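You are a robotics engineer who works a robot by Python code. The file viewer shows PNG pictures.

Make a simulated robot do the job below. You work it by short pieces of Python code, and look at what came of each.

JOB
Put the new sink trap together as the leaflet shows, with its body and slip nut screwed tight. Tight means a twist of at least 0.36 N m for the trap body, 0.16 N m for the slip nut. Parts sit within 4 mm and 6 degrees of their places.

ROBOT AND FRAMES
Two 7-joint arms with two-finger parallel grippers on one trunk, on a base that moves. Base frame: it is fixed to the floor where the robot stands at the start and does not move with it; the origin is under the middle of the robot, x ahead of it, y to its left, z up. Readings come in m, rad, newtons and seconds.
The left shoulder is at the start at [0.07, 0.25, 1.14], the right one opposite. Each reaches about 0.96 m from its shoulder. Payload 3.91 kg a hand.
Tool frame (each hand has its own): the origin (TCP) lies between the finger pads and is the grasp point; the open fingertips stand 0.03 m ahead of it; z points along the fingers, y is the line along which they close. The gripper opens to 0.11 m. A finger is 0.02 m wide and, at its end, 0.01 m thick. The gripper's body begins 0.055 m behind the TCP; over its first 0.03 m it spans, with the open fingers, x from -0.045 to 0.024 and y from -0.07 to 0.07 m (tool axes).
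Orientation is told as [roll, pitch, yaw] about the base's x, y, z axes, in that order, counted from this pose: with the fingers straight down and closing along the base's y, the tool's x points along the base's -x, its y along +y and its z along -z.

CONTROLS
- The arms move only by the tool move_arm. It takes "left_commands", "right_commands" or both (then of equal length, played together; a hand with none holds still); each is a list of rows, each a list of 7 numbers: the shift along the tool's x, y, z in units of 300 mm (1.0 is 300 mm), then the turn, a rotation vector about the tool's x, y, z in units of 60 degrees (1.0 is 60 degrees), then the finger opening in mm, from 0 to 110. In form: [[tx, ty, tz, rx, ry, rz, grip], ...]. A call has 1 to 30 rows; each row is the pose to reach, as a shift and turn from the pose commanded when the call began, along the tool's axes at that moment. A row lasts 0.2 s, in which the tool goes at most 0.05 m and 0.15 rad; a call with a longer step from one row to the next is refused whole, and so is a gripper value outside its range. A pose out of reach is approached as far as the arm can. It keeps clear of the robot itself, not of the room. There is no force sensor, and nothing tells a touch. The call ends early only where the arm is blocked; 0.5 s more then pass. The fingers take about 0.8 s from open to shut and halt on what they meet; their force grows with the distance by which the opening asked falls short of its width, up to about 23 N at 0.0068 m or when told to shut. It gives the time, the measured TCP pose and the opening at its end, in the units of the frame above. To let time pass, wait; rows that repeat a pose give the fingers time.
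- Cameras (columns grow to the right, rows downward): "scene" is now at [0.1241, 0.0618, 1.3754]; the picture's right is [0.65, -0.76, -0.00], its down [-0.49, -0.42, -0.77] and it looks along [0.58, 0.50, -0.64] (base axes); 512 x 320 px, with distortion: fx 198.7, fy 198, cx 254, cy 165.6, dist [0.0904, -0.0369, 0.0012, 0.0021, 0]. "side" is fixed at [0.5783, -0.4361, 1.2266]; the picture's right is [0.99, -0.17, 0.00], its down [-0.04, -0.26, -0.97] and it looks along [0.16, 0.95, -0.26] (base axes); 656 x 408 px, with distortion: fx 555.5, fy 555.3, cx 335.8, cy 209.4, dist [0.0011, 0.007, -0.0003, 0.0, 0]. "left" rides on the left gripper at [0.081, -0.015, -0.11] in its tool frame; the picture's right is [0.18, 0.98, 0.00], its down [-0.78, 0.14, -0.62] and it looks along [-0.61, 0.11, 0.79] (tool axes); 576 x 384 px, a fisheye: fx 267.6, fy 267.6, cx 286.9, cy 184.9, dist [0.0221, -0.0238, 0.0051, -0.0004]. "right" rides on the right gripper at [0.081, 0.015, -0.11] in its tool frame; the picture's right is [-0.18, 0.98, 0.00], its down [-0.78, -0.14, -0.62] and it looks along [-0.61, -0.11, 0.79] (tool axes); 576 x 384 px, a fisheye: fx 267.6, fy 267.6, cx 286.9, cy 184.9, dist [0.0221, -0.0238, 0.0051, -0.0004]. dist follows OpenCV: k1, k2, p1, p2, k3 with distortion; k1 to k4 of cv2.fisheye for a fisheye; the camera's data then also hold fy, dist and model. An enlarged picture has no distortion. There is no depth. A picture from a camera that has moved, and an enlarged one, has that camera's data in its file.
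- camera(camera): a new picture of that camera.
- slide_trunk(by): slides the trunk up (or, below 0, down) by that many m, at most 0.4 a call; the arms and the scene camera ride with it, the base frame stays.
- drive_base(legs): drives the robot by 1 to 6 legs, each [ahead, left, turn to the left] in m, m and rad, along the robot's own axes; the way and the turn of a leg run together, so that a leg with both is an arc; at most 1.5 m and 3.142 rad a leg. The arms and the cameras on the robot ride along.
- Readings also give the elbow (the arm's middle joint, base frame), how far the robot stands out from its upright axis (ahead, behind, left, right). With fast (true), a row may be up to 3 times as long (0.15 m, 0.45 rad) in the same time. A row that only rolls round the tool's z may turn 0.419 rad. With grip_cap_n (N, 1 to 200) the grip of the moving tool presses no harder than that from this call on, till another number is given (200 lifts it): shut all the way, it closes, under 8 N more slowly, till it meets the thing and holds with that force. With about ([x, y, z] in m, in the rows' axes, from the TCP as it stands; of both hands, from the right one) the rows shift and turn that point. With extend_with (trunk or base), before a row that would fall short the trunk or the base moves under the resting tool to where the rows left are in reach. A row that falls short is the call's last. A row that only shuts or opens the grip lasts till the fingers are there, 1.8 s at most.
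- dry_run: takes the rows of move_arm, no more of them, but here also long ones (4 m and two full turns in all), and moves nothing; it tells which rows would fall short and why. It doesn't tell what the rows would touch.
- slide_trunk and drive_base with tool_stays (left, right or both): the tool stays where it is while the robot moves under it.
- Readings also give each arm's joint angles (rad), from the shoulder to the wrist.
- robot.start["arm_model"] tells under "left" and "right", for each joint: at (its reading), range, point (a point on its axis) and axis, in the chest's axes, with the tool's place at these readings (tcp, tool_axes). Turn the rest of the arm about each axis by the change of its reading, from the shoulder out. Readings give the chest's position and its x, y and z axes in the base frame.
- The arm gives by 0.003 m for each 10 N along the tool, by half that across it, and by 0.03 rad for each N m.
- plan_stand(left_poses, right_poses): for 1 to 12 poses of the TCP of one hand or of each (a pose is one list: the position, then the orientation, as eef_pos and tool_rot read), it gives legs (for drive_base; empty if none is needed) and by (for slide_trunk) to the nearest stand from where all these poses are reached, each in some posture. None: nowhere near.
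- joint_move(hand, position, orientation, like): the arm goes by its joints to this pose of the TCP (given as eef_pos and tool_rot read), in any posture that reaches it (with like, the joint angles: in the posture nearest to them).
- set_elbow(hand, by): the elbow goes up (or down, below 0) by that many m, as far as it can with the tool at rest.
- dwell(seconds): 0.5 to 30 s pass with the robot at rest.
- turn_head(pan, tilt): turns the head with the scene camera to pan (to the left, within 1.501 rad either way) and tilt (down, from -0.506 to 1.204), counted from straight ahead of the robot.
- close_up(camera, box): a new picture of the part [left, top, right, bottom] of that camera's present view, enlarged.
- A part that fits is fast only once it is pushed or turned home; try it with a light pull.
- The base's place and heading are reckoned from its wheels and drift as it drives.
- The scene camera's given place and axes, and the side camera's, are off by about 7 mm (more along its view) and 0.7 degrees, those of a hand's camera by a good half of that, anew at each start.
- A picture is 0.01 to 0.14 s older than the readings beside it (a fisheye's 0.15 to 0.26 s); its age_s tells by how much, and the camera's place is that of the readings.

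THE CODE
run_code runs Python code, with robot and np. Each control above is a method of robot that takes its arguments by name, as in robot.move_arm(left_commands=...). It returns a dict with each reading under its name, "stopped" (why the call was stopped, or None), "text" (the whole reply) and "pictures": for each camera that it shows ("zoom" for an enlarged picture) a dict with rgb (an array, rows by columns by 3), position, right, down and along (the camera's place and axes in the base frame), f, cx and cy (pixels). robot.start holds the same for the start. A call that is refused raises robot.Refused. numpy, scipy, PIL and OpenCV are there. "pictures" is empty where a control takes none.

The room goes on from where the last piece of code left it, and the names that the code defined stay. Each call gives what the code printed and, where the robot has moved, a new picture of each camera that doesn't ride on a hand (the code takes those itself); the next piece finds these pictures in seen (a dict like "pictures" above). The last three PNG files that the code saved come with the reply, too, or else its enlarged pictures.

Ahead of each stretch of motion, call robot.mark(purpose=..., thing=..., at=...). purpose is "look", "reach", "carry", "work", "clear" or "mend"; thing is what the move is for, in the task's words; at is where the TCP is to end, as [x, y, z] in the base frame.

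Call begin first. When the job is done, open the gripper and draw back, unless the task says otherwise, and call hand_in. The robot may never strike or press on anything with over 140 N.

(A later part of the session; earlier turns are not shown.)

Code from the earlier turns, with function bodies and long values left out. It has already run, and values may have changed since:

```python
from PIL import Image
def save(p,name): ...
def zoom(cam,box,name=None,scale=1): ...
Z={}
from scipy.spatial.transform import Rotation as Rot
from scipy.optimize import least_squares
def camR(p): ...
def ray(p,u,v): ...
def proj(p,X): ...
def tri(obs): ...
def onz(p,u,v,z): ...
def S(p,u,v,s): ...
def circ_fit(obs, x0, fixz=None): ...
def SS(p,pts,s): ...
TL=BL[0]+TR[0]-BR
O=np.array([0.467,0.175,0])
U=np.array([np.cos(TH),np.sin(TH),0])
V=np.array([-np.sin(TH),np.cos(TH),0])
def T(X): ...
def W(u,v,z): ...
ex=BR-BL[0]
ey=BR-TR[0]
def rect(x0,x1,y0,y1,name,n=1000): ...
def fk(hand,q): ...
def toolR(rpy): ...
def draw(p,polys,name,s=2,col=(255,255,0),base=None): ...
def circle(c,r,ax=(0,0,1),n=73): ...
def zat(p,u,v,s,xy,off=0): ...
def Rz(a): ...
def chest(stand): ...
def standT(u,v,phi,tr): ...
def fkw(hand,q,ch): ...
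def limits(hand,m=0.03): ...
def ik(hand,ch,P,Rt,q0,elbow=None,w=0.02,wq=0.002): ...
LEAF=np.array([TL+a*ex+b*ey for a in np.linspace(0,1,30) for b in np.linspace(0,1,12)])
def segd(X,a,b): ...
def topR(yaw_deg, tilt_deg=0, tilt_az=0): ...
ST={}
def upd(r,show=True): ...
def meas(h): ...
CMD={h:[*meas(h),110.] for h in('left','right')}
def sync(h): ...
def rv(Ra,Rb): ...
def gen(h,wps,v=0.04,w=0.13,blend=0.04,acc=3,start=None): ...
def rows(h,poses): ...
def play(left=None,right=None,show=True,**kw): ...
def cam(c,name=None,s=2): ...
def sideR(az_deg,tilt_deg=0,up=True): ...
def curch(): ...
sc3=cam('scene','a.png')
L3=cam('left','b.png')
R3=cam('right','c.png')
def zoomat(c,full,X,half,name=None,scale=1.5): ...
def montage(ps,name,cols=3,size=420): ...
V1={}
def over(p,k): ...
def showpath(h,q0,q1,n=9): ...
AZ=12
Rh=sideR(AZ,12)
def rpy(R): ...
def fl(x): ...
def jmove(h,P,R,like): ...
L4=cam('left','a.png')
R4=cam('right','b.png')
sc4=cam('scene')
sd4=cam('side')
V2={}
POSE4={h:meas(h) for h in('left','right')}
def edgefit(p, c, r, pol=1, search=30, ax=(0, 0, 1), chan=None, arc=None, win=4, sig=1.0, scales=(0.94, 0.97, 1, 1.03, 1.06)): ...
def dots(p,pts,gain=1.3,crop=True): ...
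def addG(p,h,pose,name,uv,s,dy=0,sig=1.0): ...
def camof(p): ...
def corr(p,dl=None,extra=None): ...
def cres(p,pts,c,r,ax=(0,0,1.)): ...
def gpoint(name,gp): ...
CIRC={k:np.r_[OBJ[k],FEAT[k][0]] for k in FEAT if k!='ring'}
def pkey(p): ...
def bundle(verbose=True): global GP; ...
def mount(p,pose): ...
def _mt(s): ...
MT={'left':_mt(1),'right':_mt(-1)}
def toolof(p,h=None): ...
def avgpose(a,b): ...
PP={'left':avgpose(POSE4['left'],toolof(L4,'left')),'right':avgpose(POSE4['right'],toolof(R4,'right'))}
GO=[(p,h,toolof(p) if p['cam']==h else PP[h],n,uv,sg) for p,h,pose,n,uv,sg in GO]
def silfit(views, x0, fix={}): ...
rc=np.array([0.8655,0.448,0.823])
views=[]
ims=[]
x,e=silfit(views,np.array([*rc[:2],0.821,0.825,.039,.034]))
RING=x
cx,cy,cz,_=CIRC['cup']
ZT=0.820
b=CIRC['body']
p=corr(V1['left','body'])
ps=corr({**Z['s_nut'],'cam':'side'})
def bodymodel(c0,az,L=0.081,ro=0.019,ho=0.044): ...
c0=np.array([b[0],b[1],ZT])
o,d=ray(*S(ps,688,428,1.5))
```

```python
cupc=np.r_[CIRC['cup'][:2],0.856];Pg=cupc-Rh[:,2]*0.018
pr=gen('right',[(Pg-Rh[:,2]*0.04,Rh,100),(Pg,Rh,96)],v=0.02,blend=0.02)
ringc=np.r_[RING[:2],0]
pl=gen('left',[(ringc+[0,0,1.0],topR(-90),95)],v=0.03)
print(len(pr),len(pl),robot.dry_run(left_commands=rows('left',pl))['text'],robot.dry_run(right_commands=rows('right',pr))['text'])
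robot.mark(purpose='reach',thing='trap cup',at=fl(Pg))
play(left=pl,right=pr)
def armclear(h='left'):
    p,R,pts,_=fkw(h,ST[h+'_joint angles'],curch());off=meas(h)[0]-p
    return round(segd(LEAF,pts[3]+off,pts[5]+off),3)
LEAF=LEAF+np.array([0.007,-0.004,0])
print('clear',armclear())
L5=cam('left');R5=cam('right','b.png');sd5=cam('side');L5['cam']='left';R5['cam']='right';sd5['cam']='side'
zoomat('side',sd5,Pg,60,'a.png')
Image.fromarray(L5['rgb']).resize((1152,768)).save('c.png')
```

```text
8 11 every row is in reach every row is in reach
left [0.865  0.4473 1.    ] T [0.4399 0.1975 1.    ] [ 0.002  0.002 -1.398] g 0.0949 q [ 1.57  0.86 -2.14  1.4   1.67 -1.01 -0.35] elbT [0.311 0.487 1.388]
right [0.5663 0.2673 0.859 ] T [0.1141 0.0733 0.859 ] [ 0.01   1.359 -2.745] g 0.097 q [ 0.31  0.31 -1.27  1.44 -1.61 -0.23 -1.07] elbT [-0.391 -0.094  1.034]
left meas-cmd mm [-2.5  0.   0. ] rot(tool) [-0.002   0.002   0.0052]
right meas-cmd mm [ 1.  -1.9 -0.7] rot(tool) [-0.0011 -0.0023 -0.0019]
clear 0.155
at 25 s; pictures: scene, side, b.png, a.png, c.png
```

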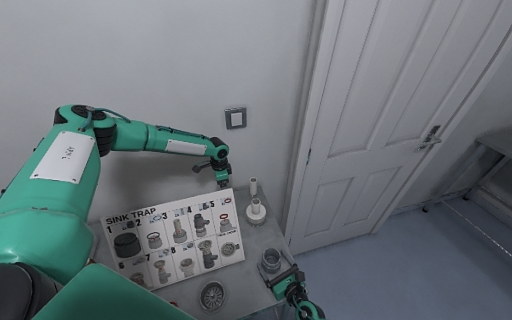

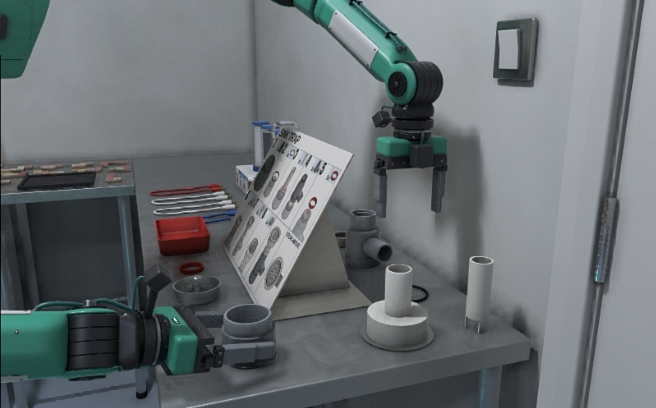

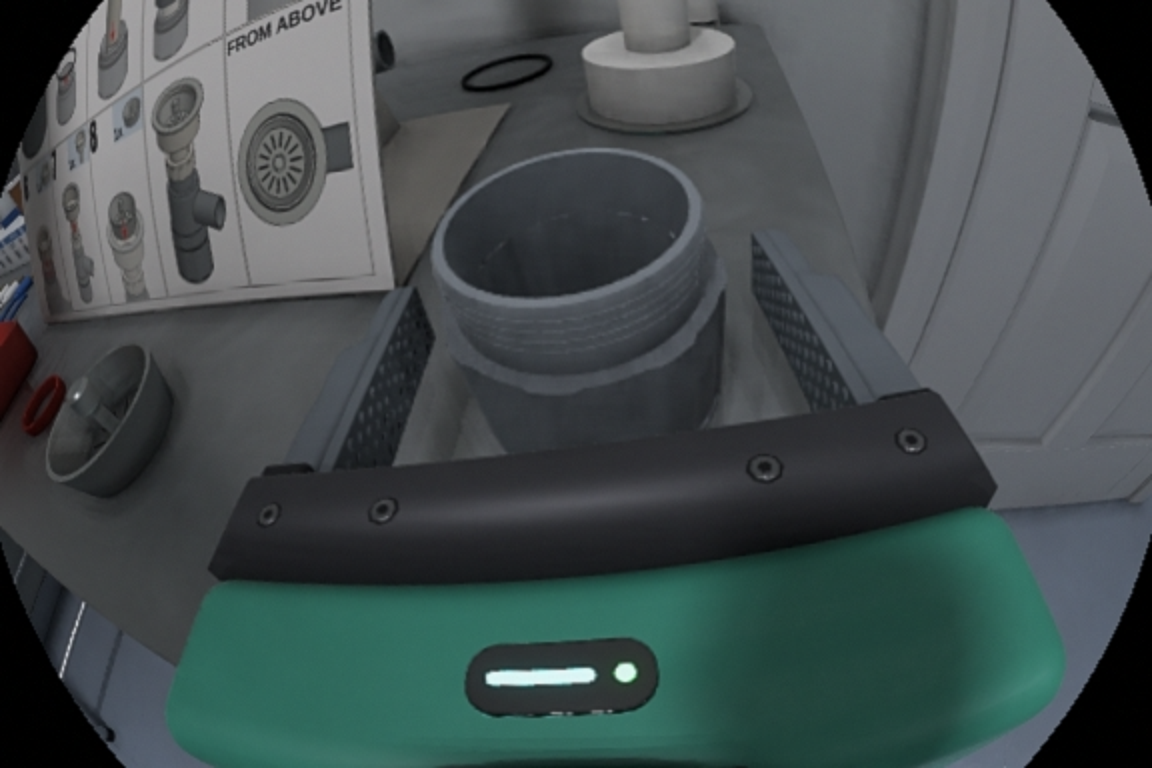

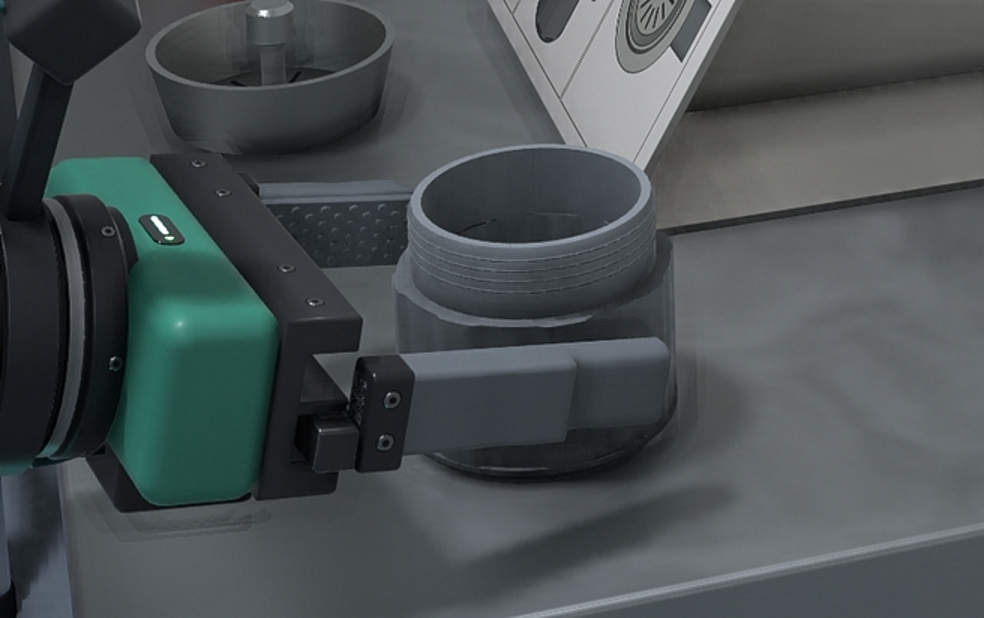

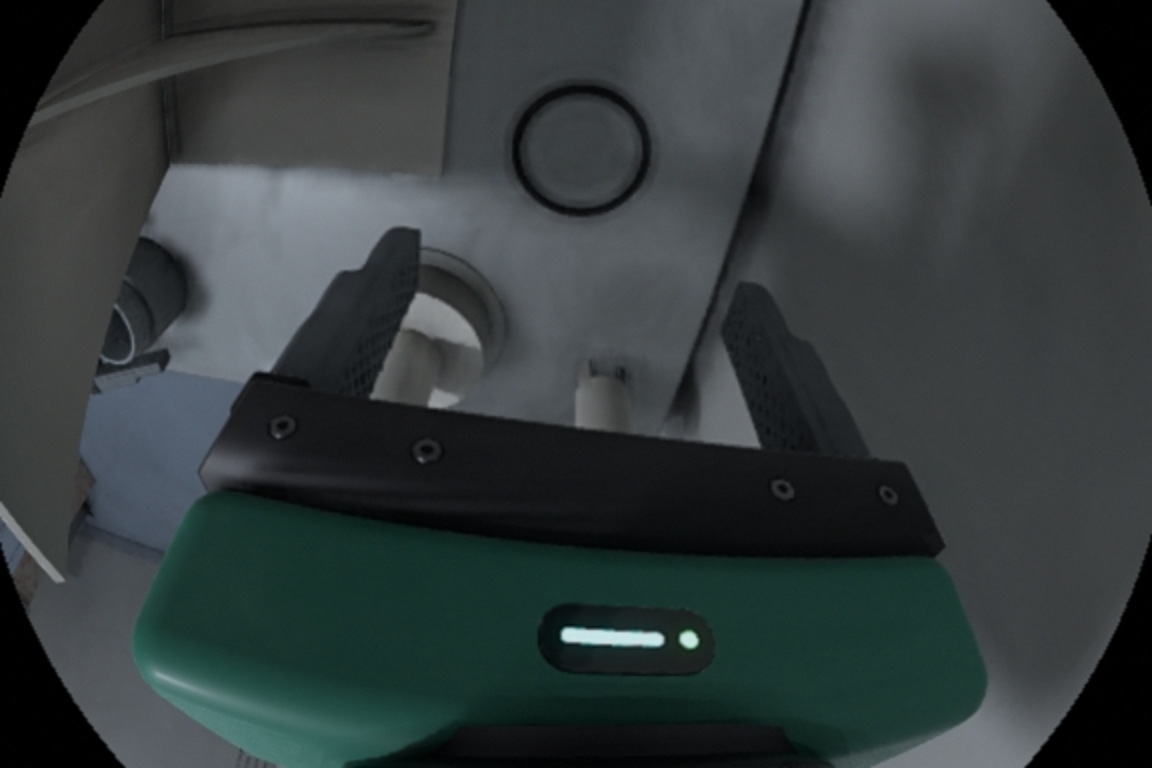

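```python
V3={};V3['left','ring']=zoomat('left',L5,np.r_[RING[:2],ZT],45)
def grip(h,g,n=1,**kw):
    P,R,_=CMD[h];return play(**{h:[(P,R,g)]*n},show=False,**kw)
grip('right',0);print('width',ST['right_grip_width'])
dirh=np.r_[Rh[:2,2],0];dirh/=np.linalg.norm(dirh)
P1=Pg-dirh*0.062
robot.mark(purpose='carry',thing='trap cup',at=fl(P1))
play(right=gen('right',[(Pg+[0,0,0.006]-dirh*0.004,None,0),(P1+[0,0,0.006]+dirh*0.004,None,0),(P1-[0,0,0.0005],None,0)],v=0.012,blend=0.008,acc=2))
R6=cam('right');R6['cam']='right'
def fitc(views,c0,r,ax=(0,0,1.),free='xyz'):
    idx=['xyzr'.index(k) for k in free];x0=np.r_[c0,r]
    def res(y):
        x=x0.copy();x[idx]=y;return np.concatenate([cres(p,pts,x[:3],x[3],ax) for p,pts in views])
    s=least_squares(res,x0[idx],loss='soft_l1',x_scale=1e-3);x=x0.copy();x[idx]=s.x;return x,round(float(np.sqrt(np.median(s.fun**2))),2)
FULL={}
def look(c,X,half):
    f=cam(c);f['cam']=c;FULL[c]=f;return corr(zoomat(c,corr(f),X,half))
cup0=np.r_[CIRC['cup'][:2]-dirh[:2]*0.062,CIRC['cup'][2]]
vs=[]
for c,hf in(('side',36),('scene',27),('right',85)):
    p=look(c,cup0,hf);vs.append((p,edgefit(p,cup0,.0294,1,30)))
x,e=fitc(vs,cup0,.0294);print(x,e,T(x[:3]));CUP=x[:3]
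montage([dots(*v) for v in vs],'a.png')
```

```text
width 0.0741
left [0.8653 0.4478 0.9997] T [0.4403 0.198  0.9997] [ 0.002  0.001 -1.396] g 0.0949 q [ 1.57  0.87 -2.14  1.4   1.67 -1.01 -0.35] elbT [0.311 0.487 1.388]
right [0.5055 0.2455 0.8591] T [0.0504 0.0626 0.8591] [ 0.001  1.364 -2.756] g 0.0741 q [ 0.25  0.45 -1.29  1.57 -1.69 -0.27 -1.  ] elbT [-0.448 -0.116  1.042]
right meas-cmd mm [-2.4 -0.2 -0.1] rot(tool) [-0.0028  0.0026  0.0004]
[0.5215 0.2539 0.8854 0.0294] 1.14 [0.0676 0.068  0.8854]
at 29 s; pictures: scene, side, a.png
```

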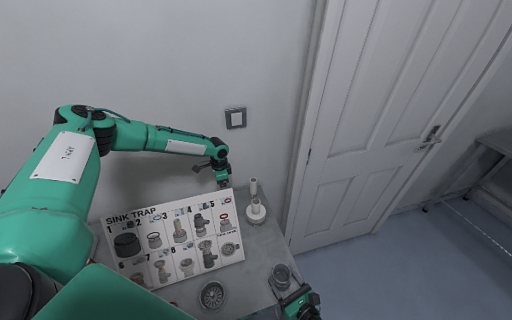

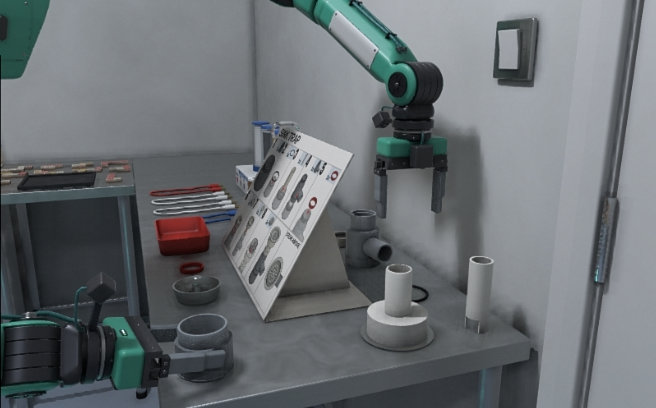

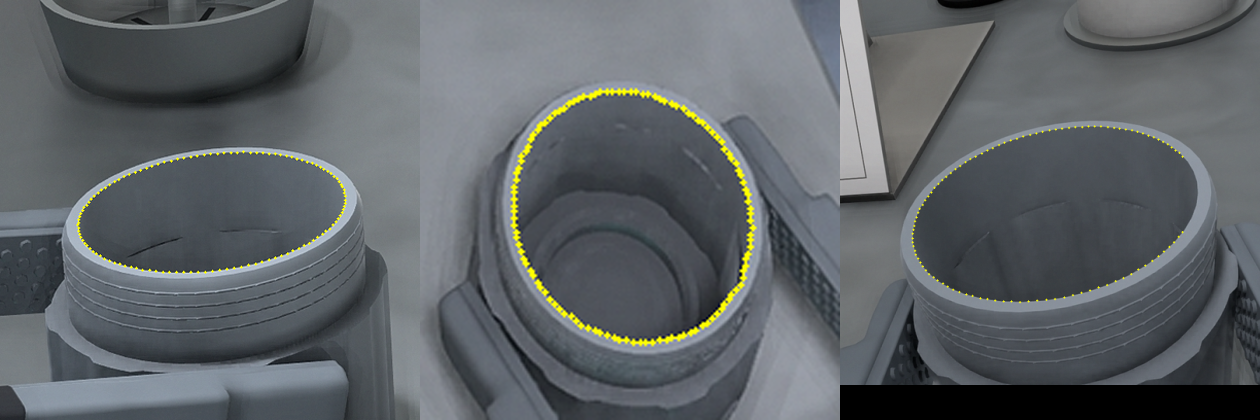

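```python
p=corr(V3['left','ring']);rc=np.r_[RING[:2],0.822]
v=[(p,edgefit(p,rc,.0385,1,25,win=6),edgefit(p,rc,.034,-1,25,win=6))]
x,e=silfit(v,RING,{2:0.820,3:0.8235});print(x,e)
x,e=silfit(v+views[:2],RING);print(x,e)
ringc=np.r_[x[:2],0]
Rh0=sideR(AZ,0);Ph=np.r_[CUP[:2],0.849]-Rh0[:,2]*0.018
robot.mark(purpose='reach',thing='trap cup',at=fl(Ph))
grip('right',88)
pr=gen('right',[(Ph,Rh0,88)],v=0.01,w=0.07)
pl=gen('left',[(ringc+[0,0,0.89],topR(-90),92)],v=0.025)
play(right=pr,left=pl)
grip('right',0);print('width',ST['right_grip_width'],'clear',armclear())
p=look('left',np.r_[RING[:2],ZT],70)
v=[(p,edgefit(p,rc,.0385,1,25,win=6),edgefit(p,rc,.034,-1,25,win=6))]
x,e=silfit(v,RING,{2:0.820,3:0.8235});print(x,e)
x,e=silfit(v,RING,{4:0.0384});print(x,e)
Image.fromarray(dots(p,np.r_[v[0][1],v[0][2]],crop=False)).save('a.png')
look('side',np.r_[RING[:2],ZT+0.03],50);Image.fromarray(_['rgb'] if False else look('side',np.r_[RING[:2],ZT+0.03],50)['rgb']).save('b.png')
```

```text
[0.8686 0.446  0.8174 0.825  0.0381 0.0335] 0.51164062395626
[0.8688 0.4451 0.8151 0.8165 0.039  0.034 ] 1.9955694594844373
left [0.867  0.4467 0.8898] T [0.4418 0.1966 0.8898] [-0.003 -0.001 -1.397] g 0.0929 q [ 1.35  0.75 -2.12  1.18  1.7  -0.86 -0.43] elbT [0.302 0.447 1.321]
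right [0.5054 0.2477 0.8495] T [0.0507 0.0648 0.8495] [ 0.855  1.565 -1.899] g 0.0878 q [ 0.38  0.42 -1.53  1.39 -2.04 -0.63 -0.55] elbT [-0.404 -0.133  1.055]
left meas-cmd mm [-1.8  1.6 -0.2] rot(tool) [ 0.003  -0.001   0.0042]
right meas-cmd mm [0.6 0.6 0.5] rot(tool) [ 0.0001 -0.0038 -0.0044]
width 0.0738 clear 0.101
[0.869  0.4463 0.817  0.8198 0.0385 0.034 ] 0.4301395964906806
[0.8688 0.4467 0.8214 0.8239 0.0384 0.0337] 0.25327191759548157
at 32 s; pictures: scene, side, a.png, b.png
```

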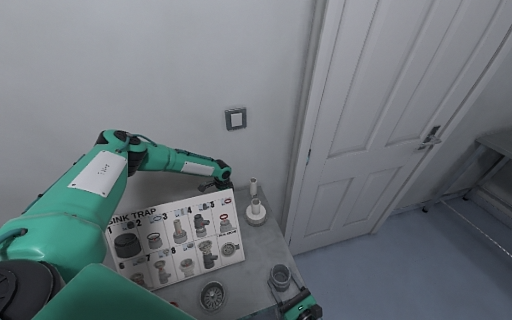

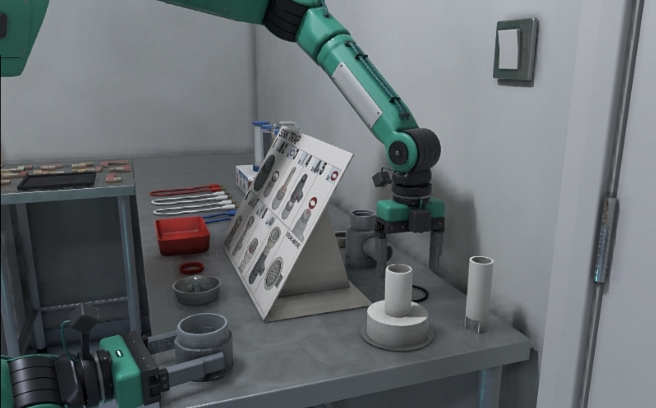

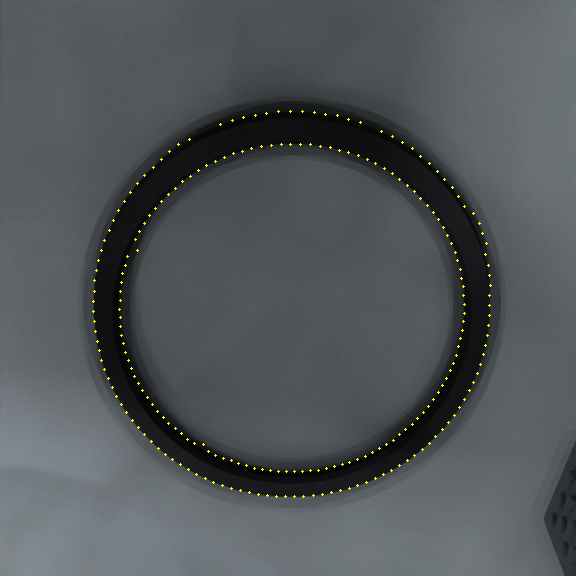

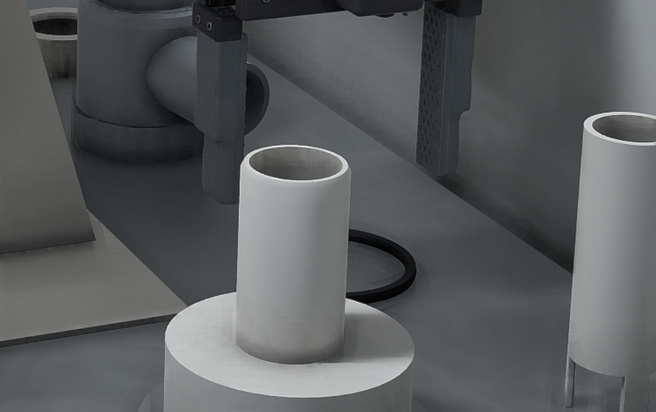

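```python
def aim(h,P):
    # command that should put the measured TCP at P
    return np.array(P,float)-(meas(h)[0]-CMD[h][0])
Pr=np.array([0.8688,0.4465,0.8497]);Pc=aim('left',Pr);Pc[2]=0.8497
robot.mark(purpose='reach',thing='O-ring',at=fl(Pr))
play(left=gen('left',[(Pc,None,88)],v=0.012));print('clear',armclear())
p=look('side',np.r_[RING[:2],ZT+0.01],36);P,R=meas('left')
draw(p,[[P+R@np.array(x) for x in [(-.01,sg*.045,0),(-.01,sg*.045,.03),(.01,sg*.045,.03),(.01,sg*.045,0)]] for sg in(-1,1)],'b.png',1.5)
p=look('left',np.r_[RING[:2],ZT],85);Image.fromarray(np.clip(p['rgb']*1.6,0,255).astype('uint8')).resize((900,900)).save('a.png')
```

```text
left [0.8694 0.445  0.8511] T [0.4439 0.1945 0.8511] [-0.003 -0.001 -1.397] g 0.0884 q [ 1.27  0.69 -2.11  1.06  1.74 -0.82 -0.49] elbT [0.298 0.429 1.295]
right [0.5049 0.2479 0.8497] T [0.0502 0.065  0.8497] [-0.966  1.565  2.563] g 0.0738 q [ 0.38  0.42 -1.53  1.4  -2.03 -0.63 -0.55] elbT [-0.406 -0.136  1.052]
left meas-cmd mm [-1.1 -0.   1.4] rot(tool) [ 0.003  -0.001   0.0042]
clear 0.083
at 34 s; pictures: scene, side, b.png, a.png
```

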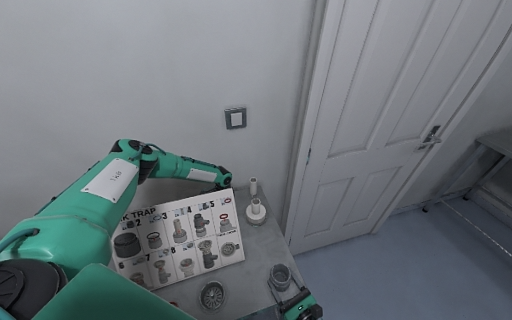

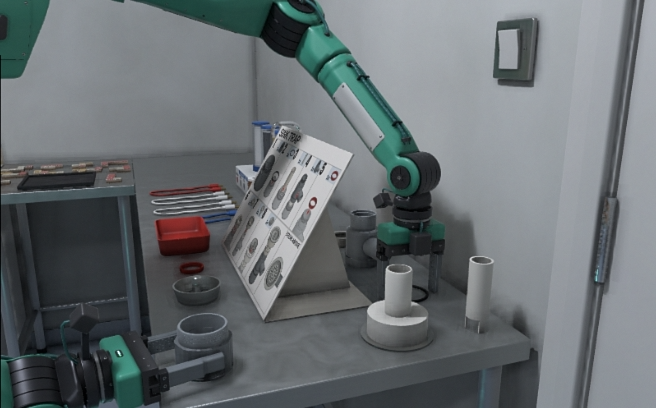

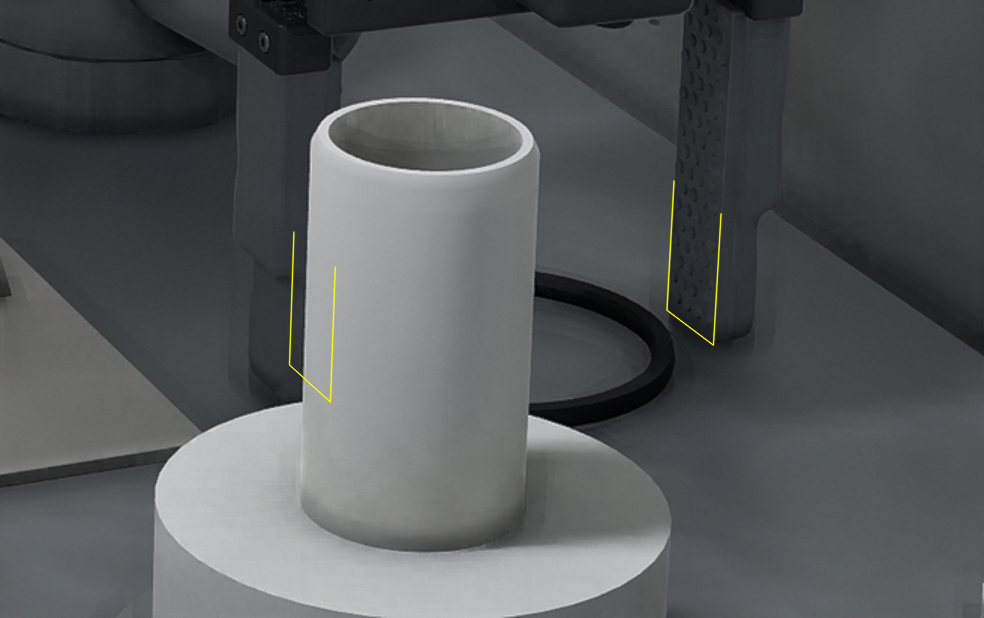

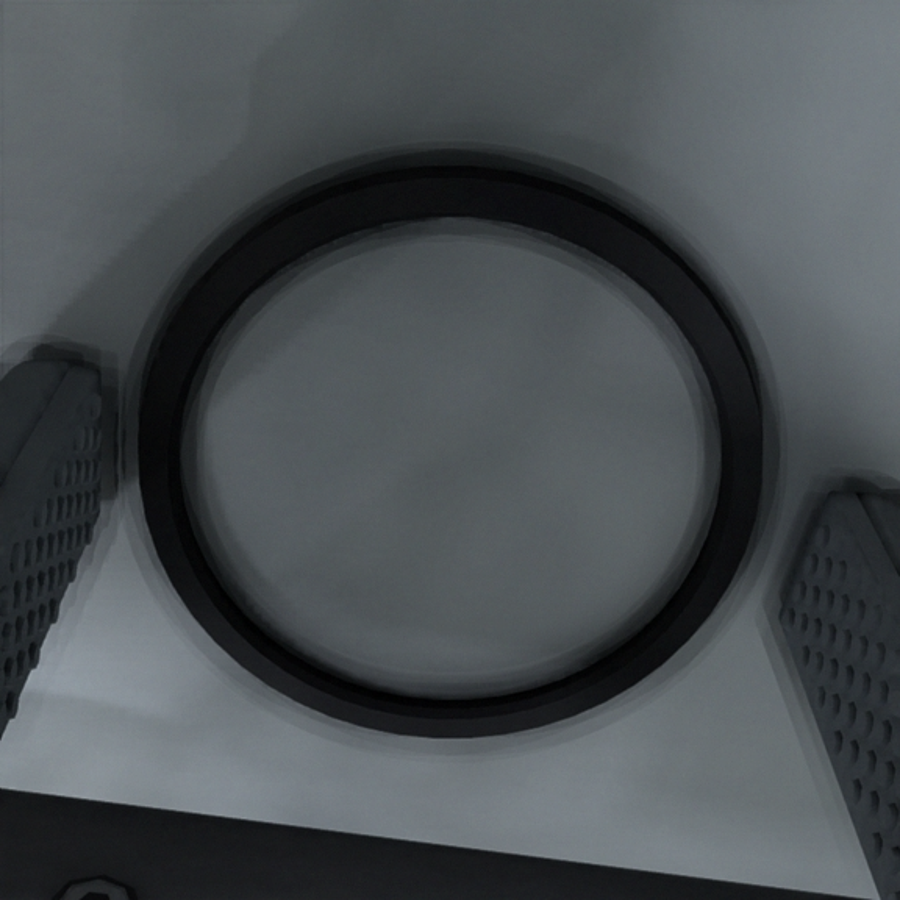

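```python
def rawtool(h): return toolof({**FULL[h],'cam':h})
v=[(p,edgefit(p,rc,.0385,1,25,win=6),edgefit(p,rc,.034,-1,25,win=6))]
ps=look('side',np.r_[RING[:2],ZT+0.01],36)
arc=lambda d:d@U>0.018
vs=(ps,edgefit(ps,np.r_[0.8688,0.4465,0.822],.0385,1,6,win=7,arc=arc,scales=(1,)),edgefit(ps,np.r_[0.8688,0.4465,0.822],.034,-1,6,win=7,arc=arc,scales=(1,)))
P,R=rawtool('left');print('tool by picture',P)
for vv,fx in((v,{4:0.0384}),(v+[vs],{})):
    x,e=silfit(vv,RING,fx);print(x,e,R.T@(np.r_[x[:2],x[2]]-P))
Image.fromarray(dots(ps,np.r_[vs[1],vs[2]],crop=False)).save('a.png')
```

```text
tool by picture [0.8696 0.4451 0.8497]
[0.8674 0.4466 0.8198 0.8226 0.0378 0.0337] 0.3814394749003731 [ 0.0018 -0.0018  0.0299]
[0.8674 0.4469 0.8207 0.8229 0.0383 0.0335] 0.5338561941013822 [ 0.0021 -0.0018  0.0291]
at 34 s; pictures: a.png
```

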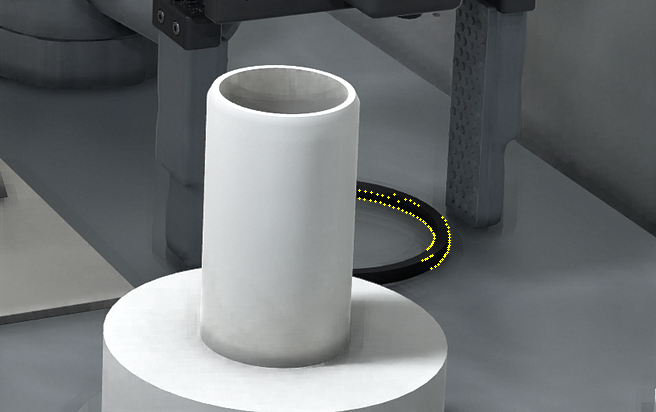

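```python
grip('left',0,grip_cap_n=12);print('width',ST['left_grip_width'],meas('left')[0])
if 0.070<ST['left_grip_width']<0.080:
    robot.mark(purpose='carry',thing='O-ring',at=fl(np.r_[CUP[:2],0.897]))
    play(left=gen('left',[(CMD['left'][0]+[0,0,0.17],None,0)],v=0.035))
    P,R=meas('left');p=look('left',P+R[:,2]*0.028,85);Image.fromarray(np.clip(p['rgb']*1.4,0,255).astype('uint8')).resize((900,900)).save('a.png')
    ps=look('side',P+R[:,2]*0.028,36);Image.fromarray(ps['rgb']).resize((984,618)).save('b.png')
```

```text
width 0.0758 [0.8699 0.4453 0.8511]
left [0.8688 0.445  1.0199] T [0.4433 0.1946 1.0199] [-0.002 -0.002 -1.397] g 0.0758 q [ 1.59  0.87 -2.13  1.41  1.68 -1.04 -0.36] elbT [0.308 0.489 1.394]
right [0.5051 0.2478 0.8497] T [0.0504 0.0649 0.8497] [-0.954  1.565  2.577] g 0.0738 q [ 0.38  0.42 -1.53  1.39 -2.04 -0.63 -0.54] elbT [-0.401 -0.134  1.054]
left meas-cmd mm [-1.7 -0.   0.2] rot(tool) [ 0.002  -0.002   0.0042]
at 37 s; pictures: scene, side, a.png, b.png
```

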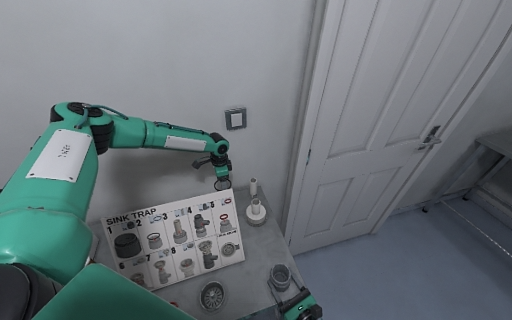

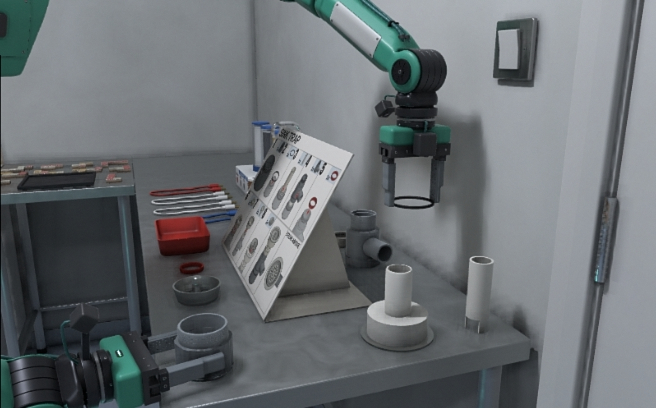

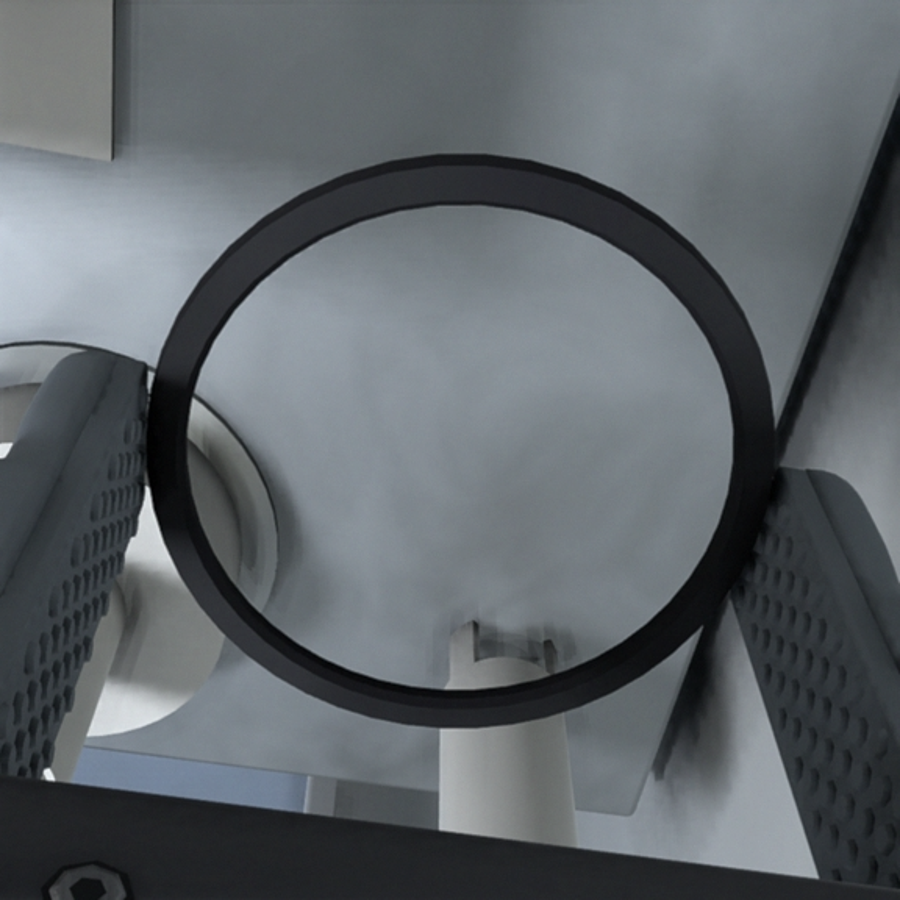

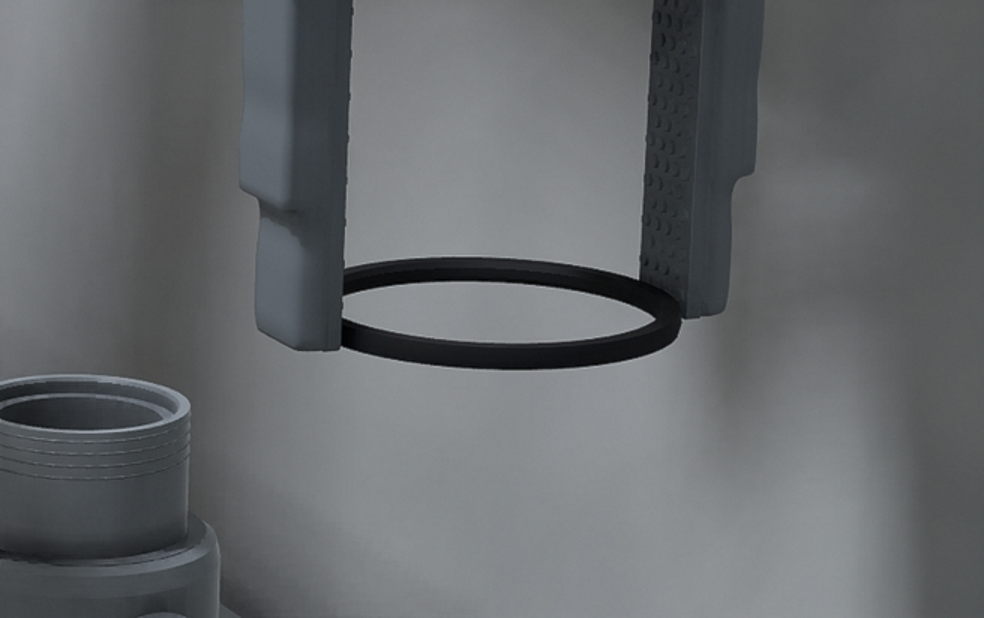

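```python
def handboxes(h,g):
    s=-1 if h=='left' else 1;w=g/2000
    return [((-.012,w,-.055),(.012,w+.016,.03)),((-.012,-w-.016,-.055),(.012,-w,.03)),((-.024,-.07,-.105),(.024,.07,-.055)),((-.045,-.022,-.10),(-.024,.022,-.057)),((.02,s*.015-.022,-.145),(.112,s*.015+.022,-.098)),((-.04,-.04,-.23),(.04,.04,-.10))]
def hdist(h,P,R,g,X):
    Y=(X-P)@R;return min(np.linalg.norm(np.maximum(np.maximum(np.array(a)-Y,Y-np.array(b)),0),axis=1).min() for a,b in handboxes(h,g))
def hpts(h,P,R,g):
    out=[]
    for a,b in handboxes(h,g):
        gs=[np.linspace(a[i],b[i],max(2,int((b[i]-a[i])/0.012)+1)) for i in range(3)];out.append(np.array(np.meshgrid(*gs)).reshape(3,-1).T)
    return P+np.vstack(out)@R.T
def cyl(c,r,z0,z1): return np.vstack([circle([c[0],c[1],z],r,n=25) for z in np.arange(z0,z1+1e-4,(z1-z0)/max(1,int((z1-z0)/0.01)))])
LEAF=np.array([TL+a*ex+b*ey for a in np.linspace(0,1,60) for b in np.linspace(0,1,30)])+np.array([0.007,-0.004,0])
OBS={'leaf':LEAF,'drain':np.vstack([cyl(CIRC['drain'],.019,.82,.927),cyl(CIRC['drain'],.045,.82,.86),cyl(CIRC['drain'],.057,.82,.824)]),'tube':cyl(CIRC['tube'],.018,.82,.934),
     'body':np.vstack([cyl(CIRC['body'],.038,.82,.895),cyl(CIRC['body'],.027,.895,.926)]+[circle(np.r_[CIRC['body'][:2],.864]+t*np.array([np.cos(-1.24),np.sin(-1.24),0]),.019,[np.cos(-1.24),np.sin(-1.24),0],25) for t in np.linspace(.04,.082,5)]),
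     'strainer':cyl(CIRC['strainer'],.041,.82,.86),'switch':np.array([W(.54,v,z) for v in np.linspace(.05,.15,8) for z in np.linspace(1.19,1.29,8)])}
def check(h,path,skip=(),g=None,other=True):
    o='right' if h=='left' else 'left';ob={k:v for k,v in OBS.items() if k not in skip}
    if other: ob['other']=hpts(o,*meas(o),ST[o+'_grip_width']*1000)
    res={k:9 for k in ob};res['wall']=9;res['table']=9
    for P,R,gg in path:
        gg=g or gg or ST[h+'_grip_width']*1000
        for k,X in ob.items(): res[k]=min(res[k],hdist(h,P,R,gg,X))
        H=hpts(h,P,R,gg);u=(H-O)@U;v=(H-O)@V;res['wall']=min(res['wall'],0.556-u.max())
        m=(u>0.004)&(v>-0.017)
        if m.any(): res['table']=min(res['table'],H[m,2].min()-ZT)
    print(len(path),'rows',{k:round(float(v),3) for k,v in res.items()},robot.dry_run(**{h+'_commands':rows(h,path[:30])})['text'])
# ring in the hand
P,R=rawtool('left');rc2=P+R[:,2]*0.0285
v=[(p,edgefit(p,rc2,.0382,1,25,win=7),edgefit(p,rc2,.0337,-1,25,win=7)),(ps,edgefit(ps,rc2,.0382,1,12,win=9,arc=lambda d:abs(d@U)<0.03),edgefit(ps,rc2,.0337,-1,12,win=12,arc=lambda d:abs(d@U)<0.025))]
x,e=silfit(v[:1],np.r_[rc2[:2],rc2[2]-.0015,rc2[2]+.0015,.0382,.0337],{4:0.0382});print(x,e);INH=R.T@(np.r_[x[:2],x[2]]-P);print('ring bottom centre in tool',INH)
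Rl=topR(-90);Pt=np.r_[CUP[:2],0.8857+0.008]-Rl@INH
path=gen('left',[(W(.41,.05,1.03),Rl,0),(W(.24,.02,1.03),Rl,0),(Pt+[0,0,0.05],Rl,0),(Pt,Rl,0)],v=0.04,blend=0.05)
check('left',path)
```

```text
[0.8696 0.4458 0.9912 0.994  0.0382 0.0337] 0.2892583845272994
ring bottom centre in tool [0.002  0.0001 0.0286]
17 rows {'leaf': 0.039, 'drain': 0.07, 'tube': 0.065, 'body': 0.149, 'strainer': 0.184, 'switch': 0.057, 'other': 0.025, 'wall': 0.043, 'table': 0.072} every row is in reach
at 37 s; pictures: scene, side
```

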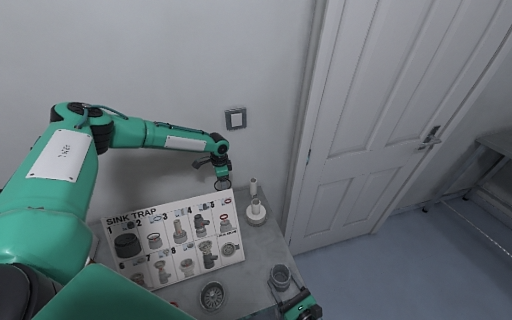

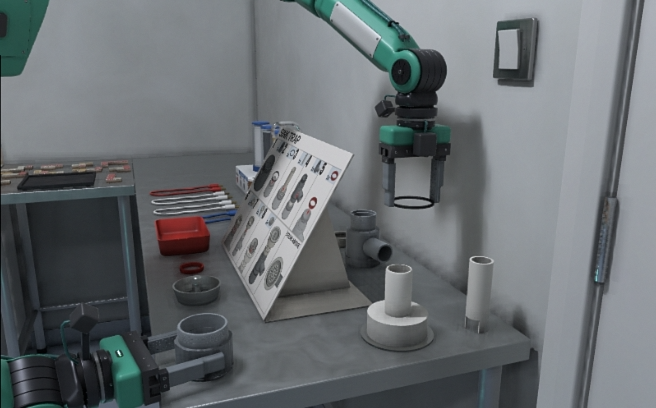

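```python
robot.mark(purpose='carry',thing='O-ring',at=fl(np.r_[CUP[:2],0.897]))
play(left=path);print(armclear())
VV={c:look(c,np.r_[CUP[:2],0.888],hf) for c,hf in(('left',85),('side',38),('scene',27),('right',100))}
montage([np.clip(p['rgb']*1.3,0,255).astype('uint8') for p in VV.values()],'a.png',2,640)
```

```text
left [0.5212 0.2506 0.9242] T [0.0667 0.0648 0.9242] [-0.001 -0.002 -1.395] g 0.0758 q [ 1.42  0.35 -2.19  1.86  1.18 -0.99  0.82] elbT [0.274 0.291 1.328]
right [0.5045 0.2455 0.8491] T [0.0494 0.0627 0.8491] [-1.056  1.565  2.474] g 0.0738 q [ 0.38  0.42 -1.52  1.41 -2.03 -0.62 -0.55] elbT [-0.407 -0.134  1.05 ]
left meas-cmd mm [-0.6 -1.3  1.9] rot(tool) [ 0.001  -0.002   0.0022]
0.204
at 42 s; pictures: scene, side, a.png
```

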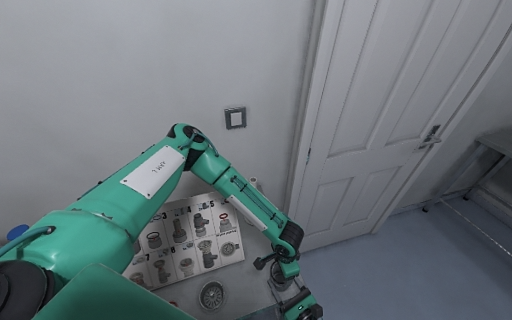

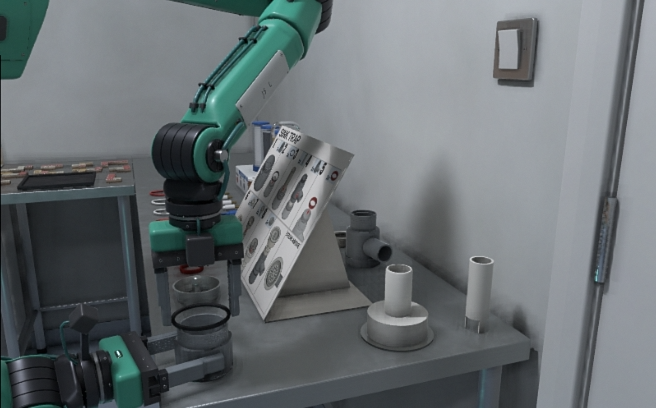

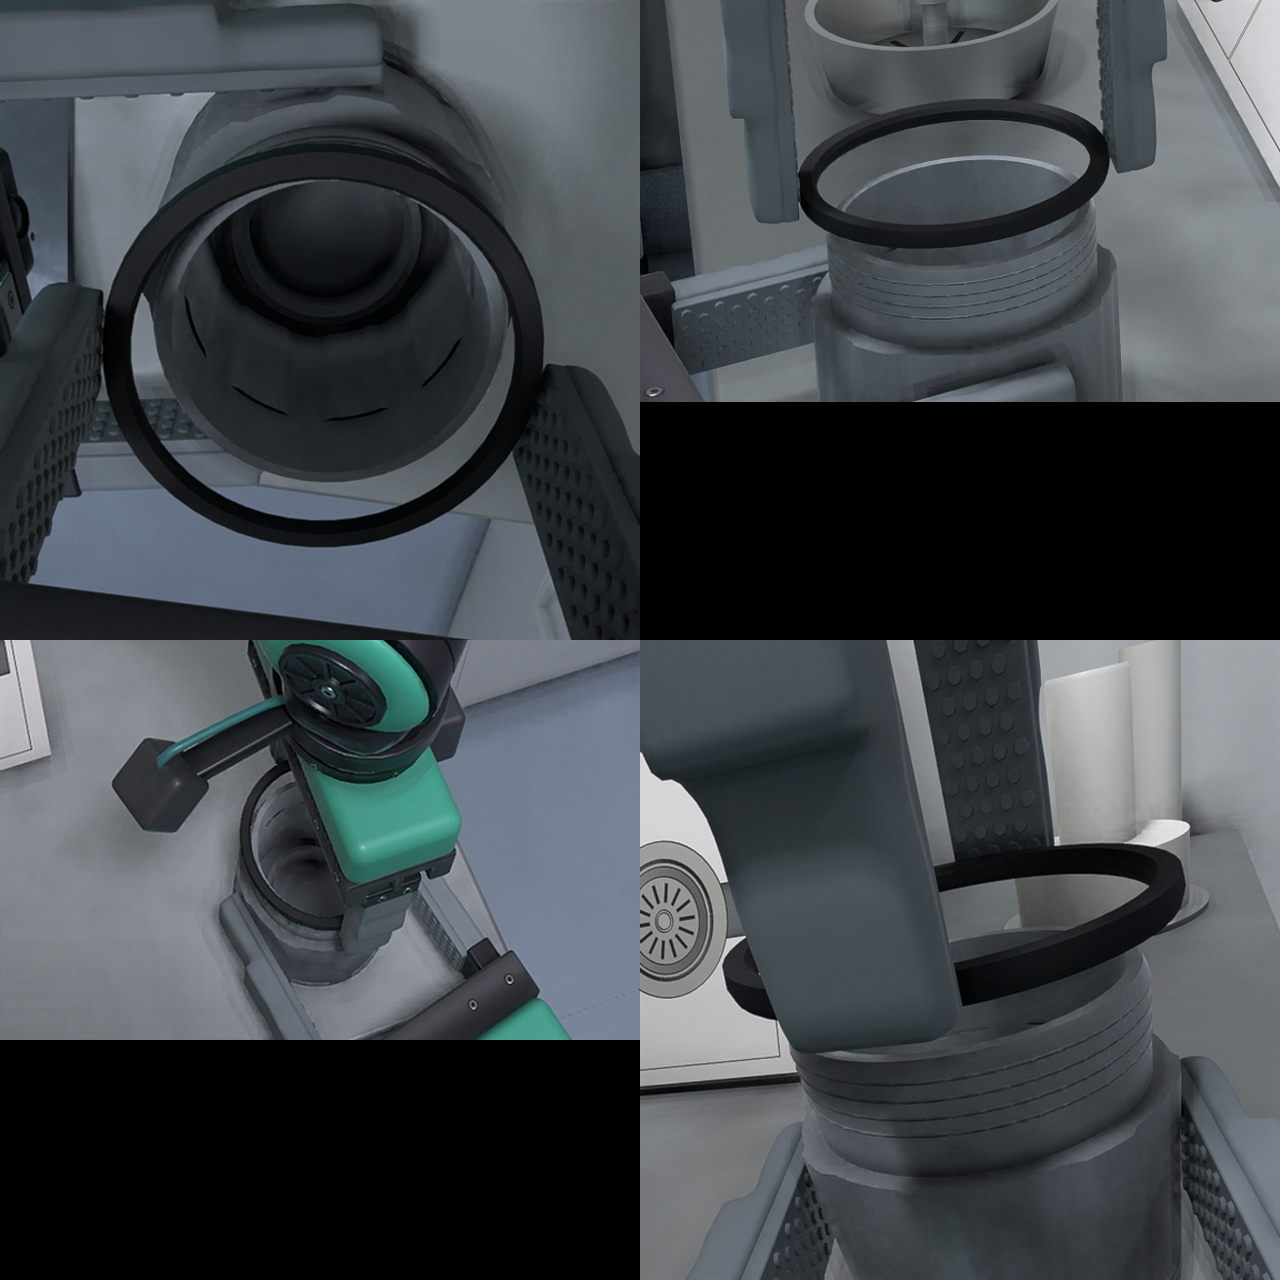

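```python
def ringfit(views,c0,ro,ri,th,ax0=(0,0,1.),freeax=True):
    # c: centre of the underside
    def axof(x): a=np.array(ax0,float)+([x[3],x[4],0] if freeax else 0);return a/np.linalg.norm(a)
    def res(x):
        a=axof(x);c=x[:3];out=[x[3:]*1e-2]
        for p,po,pi in views:
            if len(po): out.append(np.minimum(cres(p,po,c,ro,a),cres(p,po,c+a*th,ro,a)))
            if len(pi): out.append(np.maximum(cres(p,pi,c,ri,a),cres(p,pi,c+a*th,ri,a)))
        return np.concatenate(out)
    r=least_squares(res,np.r_[c0,0,0],loss='soft_l1',x_scale=1e-3);return r.x[:3],axof(r.x),round(float(np.sqrt(np.median(r.fun**2))),2)
P,R=rawtool('left');rc2=P+R@INH+[0,0,.0015]
pl_,ps=VV['left'],VV['side']
v=[(pl_,edgefit(pl_,rc2,.0382,1,12,win=7,scales=(1,1.02)),edgefit(pl_,rc2,.0337,-1,12,win=7,scales=(.98,1))),(ps,edgefit(ps,rc2,.0382,1,8,win=9,scales=(1,1.02)),edgefit(ps,rc2,.0337,-1,8,win=12,scales=(.98,1)))]
c_,a_,e=ringfit(v,rc2,.0382,.0337,.003);print('ring',c_,a_,e,T(c_))
print('ring L',ringfit(v[:1],rc2,.0382,.0337,.003))
cu=np.r_[CUP[:2],.8857]
vc=[(pl_,edgefit(pl_,cu,.0294,1,15,arc=lambda d:d@V<0.012,scales=(1,))),(ps,edgefit(ps,cu,.0294,1,8,arc=lambda d:d@V>0.008,scales=(1,)))]
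print('cup',fitc(vc,cu,.0294),fitc(vc[:1],cu,.0294,free='xy'),fitc(vc[1:],cu,.0294,free='xy'))
montage([dots(q[0],np.r_[q[1],q[2],w[1]],1.5,False) for q,w in zip(v,vc)],'a.png',2,656)
```

```text
ring [0.5218 0.2536 0.8956] [-0.0203  0.0118  0.9997] 1.34 [0.0679 0.0676 0.8956]
ring L (array([0.522 , 0.254 , 0.8963]), array([-0.0024,  0.0074,  1.    ]), 0.34)
cup (array([0.5235, 0.2544, 0.8859, 0.0294]), 0.73) (array([0.5237, 0.2543, 0.8857, 0.0294]), 0.29) (array([0.5213, 0.2543, 0.8857, 0.0294]), 0.11)
at 42 s; pictures: a.png
```

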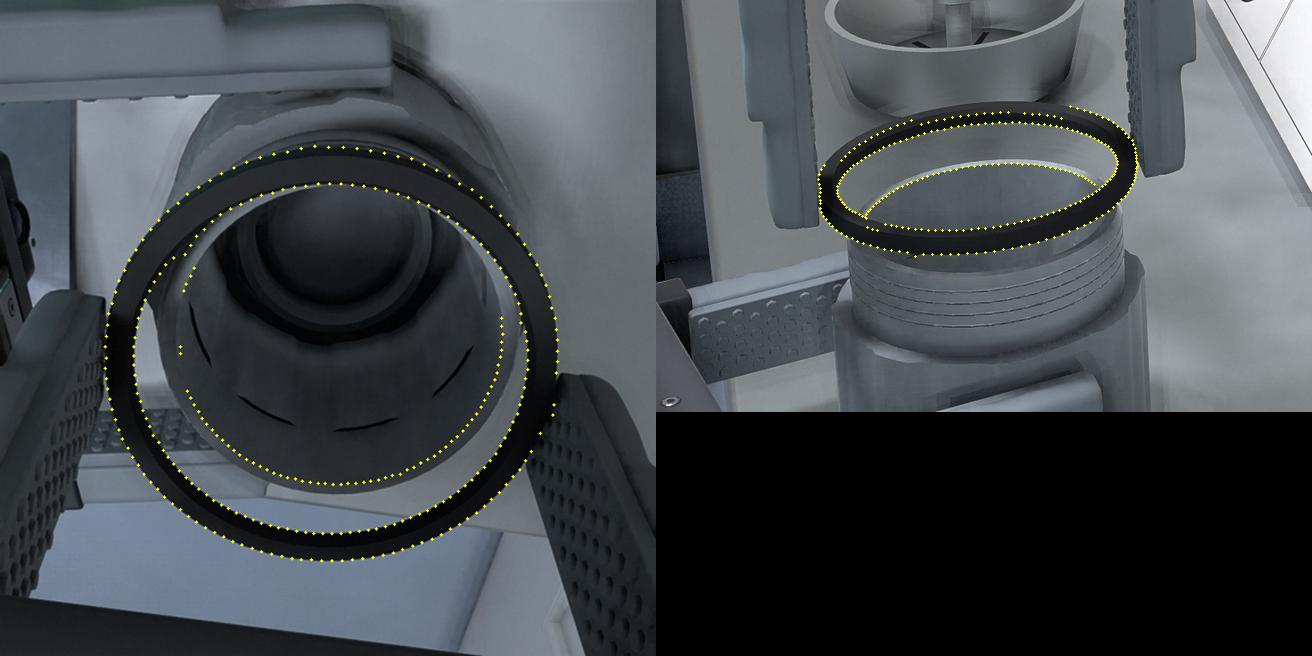

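```python
print('side ring',ringfit(v[1:],rc2,.0382,.0337,.003,freeax=False))
play(left=gen('left',[(CMD['left'][0]+[0.0017,0.0003,-0.0085],None,0)],v=0.005,acc=1))
def ringcup():
    global v,vc
    pl_=look('left',np.r_[CUP[:2],0.888],85);ps=look('side',np.r_[CUP[:2],0.888],38)
    P,R=rawtool('left');rc2=P+R@INH+[0,0,.0015]
    v=[(pl_,edgefit(pl_,rc2,.0382,1,12,win=7,scales=(1,1.02)),edgefit(pl_,rc2,.0337,-1,12,win=7,scales=(.98,1)))]
    print('ring L',ringfit(v,rc2,.0382,.0337,.003))
    vc=[(pl_,edgefit(pl_,cu,.0294,1,15,arc=lambda d:d@V<0.012,scales=(1,)))]
    print('cup',fitc(vc,cu,.0294,free='xy'),fitc(vc,cu,.0294))
    montage([dots(pl_,np.r_[v[0][1],v[0][2],vc[0][1]],1.5,False),np.clip(ps['rgb']*1.4,0,255).astype('uint8')],'a.png',2,656)
ringcup()
```

```text
side ring (array([0.5204, 0.2534, 0.8957]), array([0., 0., 1.]), 1.21)
left [0.5231 0.2519 0.9155] T [0.0688 0.0658 0.9155] [-0.001 -0.002 -1.395] g 0.0758 q [ 1.4   0.35 -2.2   1.84  1.17 -0.98  0.81] elbT [0.277 0.291 1.321]
right [0.5044 0.2455 0.849 ] T [0.0493 0.0628 0.849 ] [-1.05   1.565  2.48 ] g 0.0738 q [ 0.38  0.42 -1.52  1.41 -2.03 -0.62 -0.55] elbT [-0.407 -0.134  1.05 ]
left meas-cmd mm [-0.4 -0.3  1.7] rot(tool) [ 0.001  -0.002   0.0022]
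ring L (array([0.5229, 0.2537, 0.886 ]), array([-0.0061,  0.0001,  1.    ]), 0.43)
cup (array([0.5211, 0.254 , 0.8857, 0.0294]), 0.15) (array([0.5212, 0.2537, 0.8853, 0.0294]), 0.16)
at 43 s; pictures: scene, side, a.png
```

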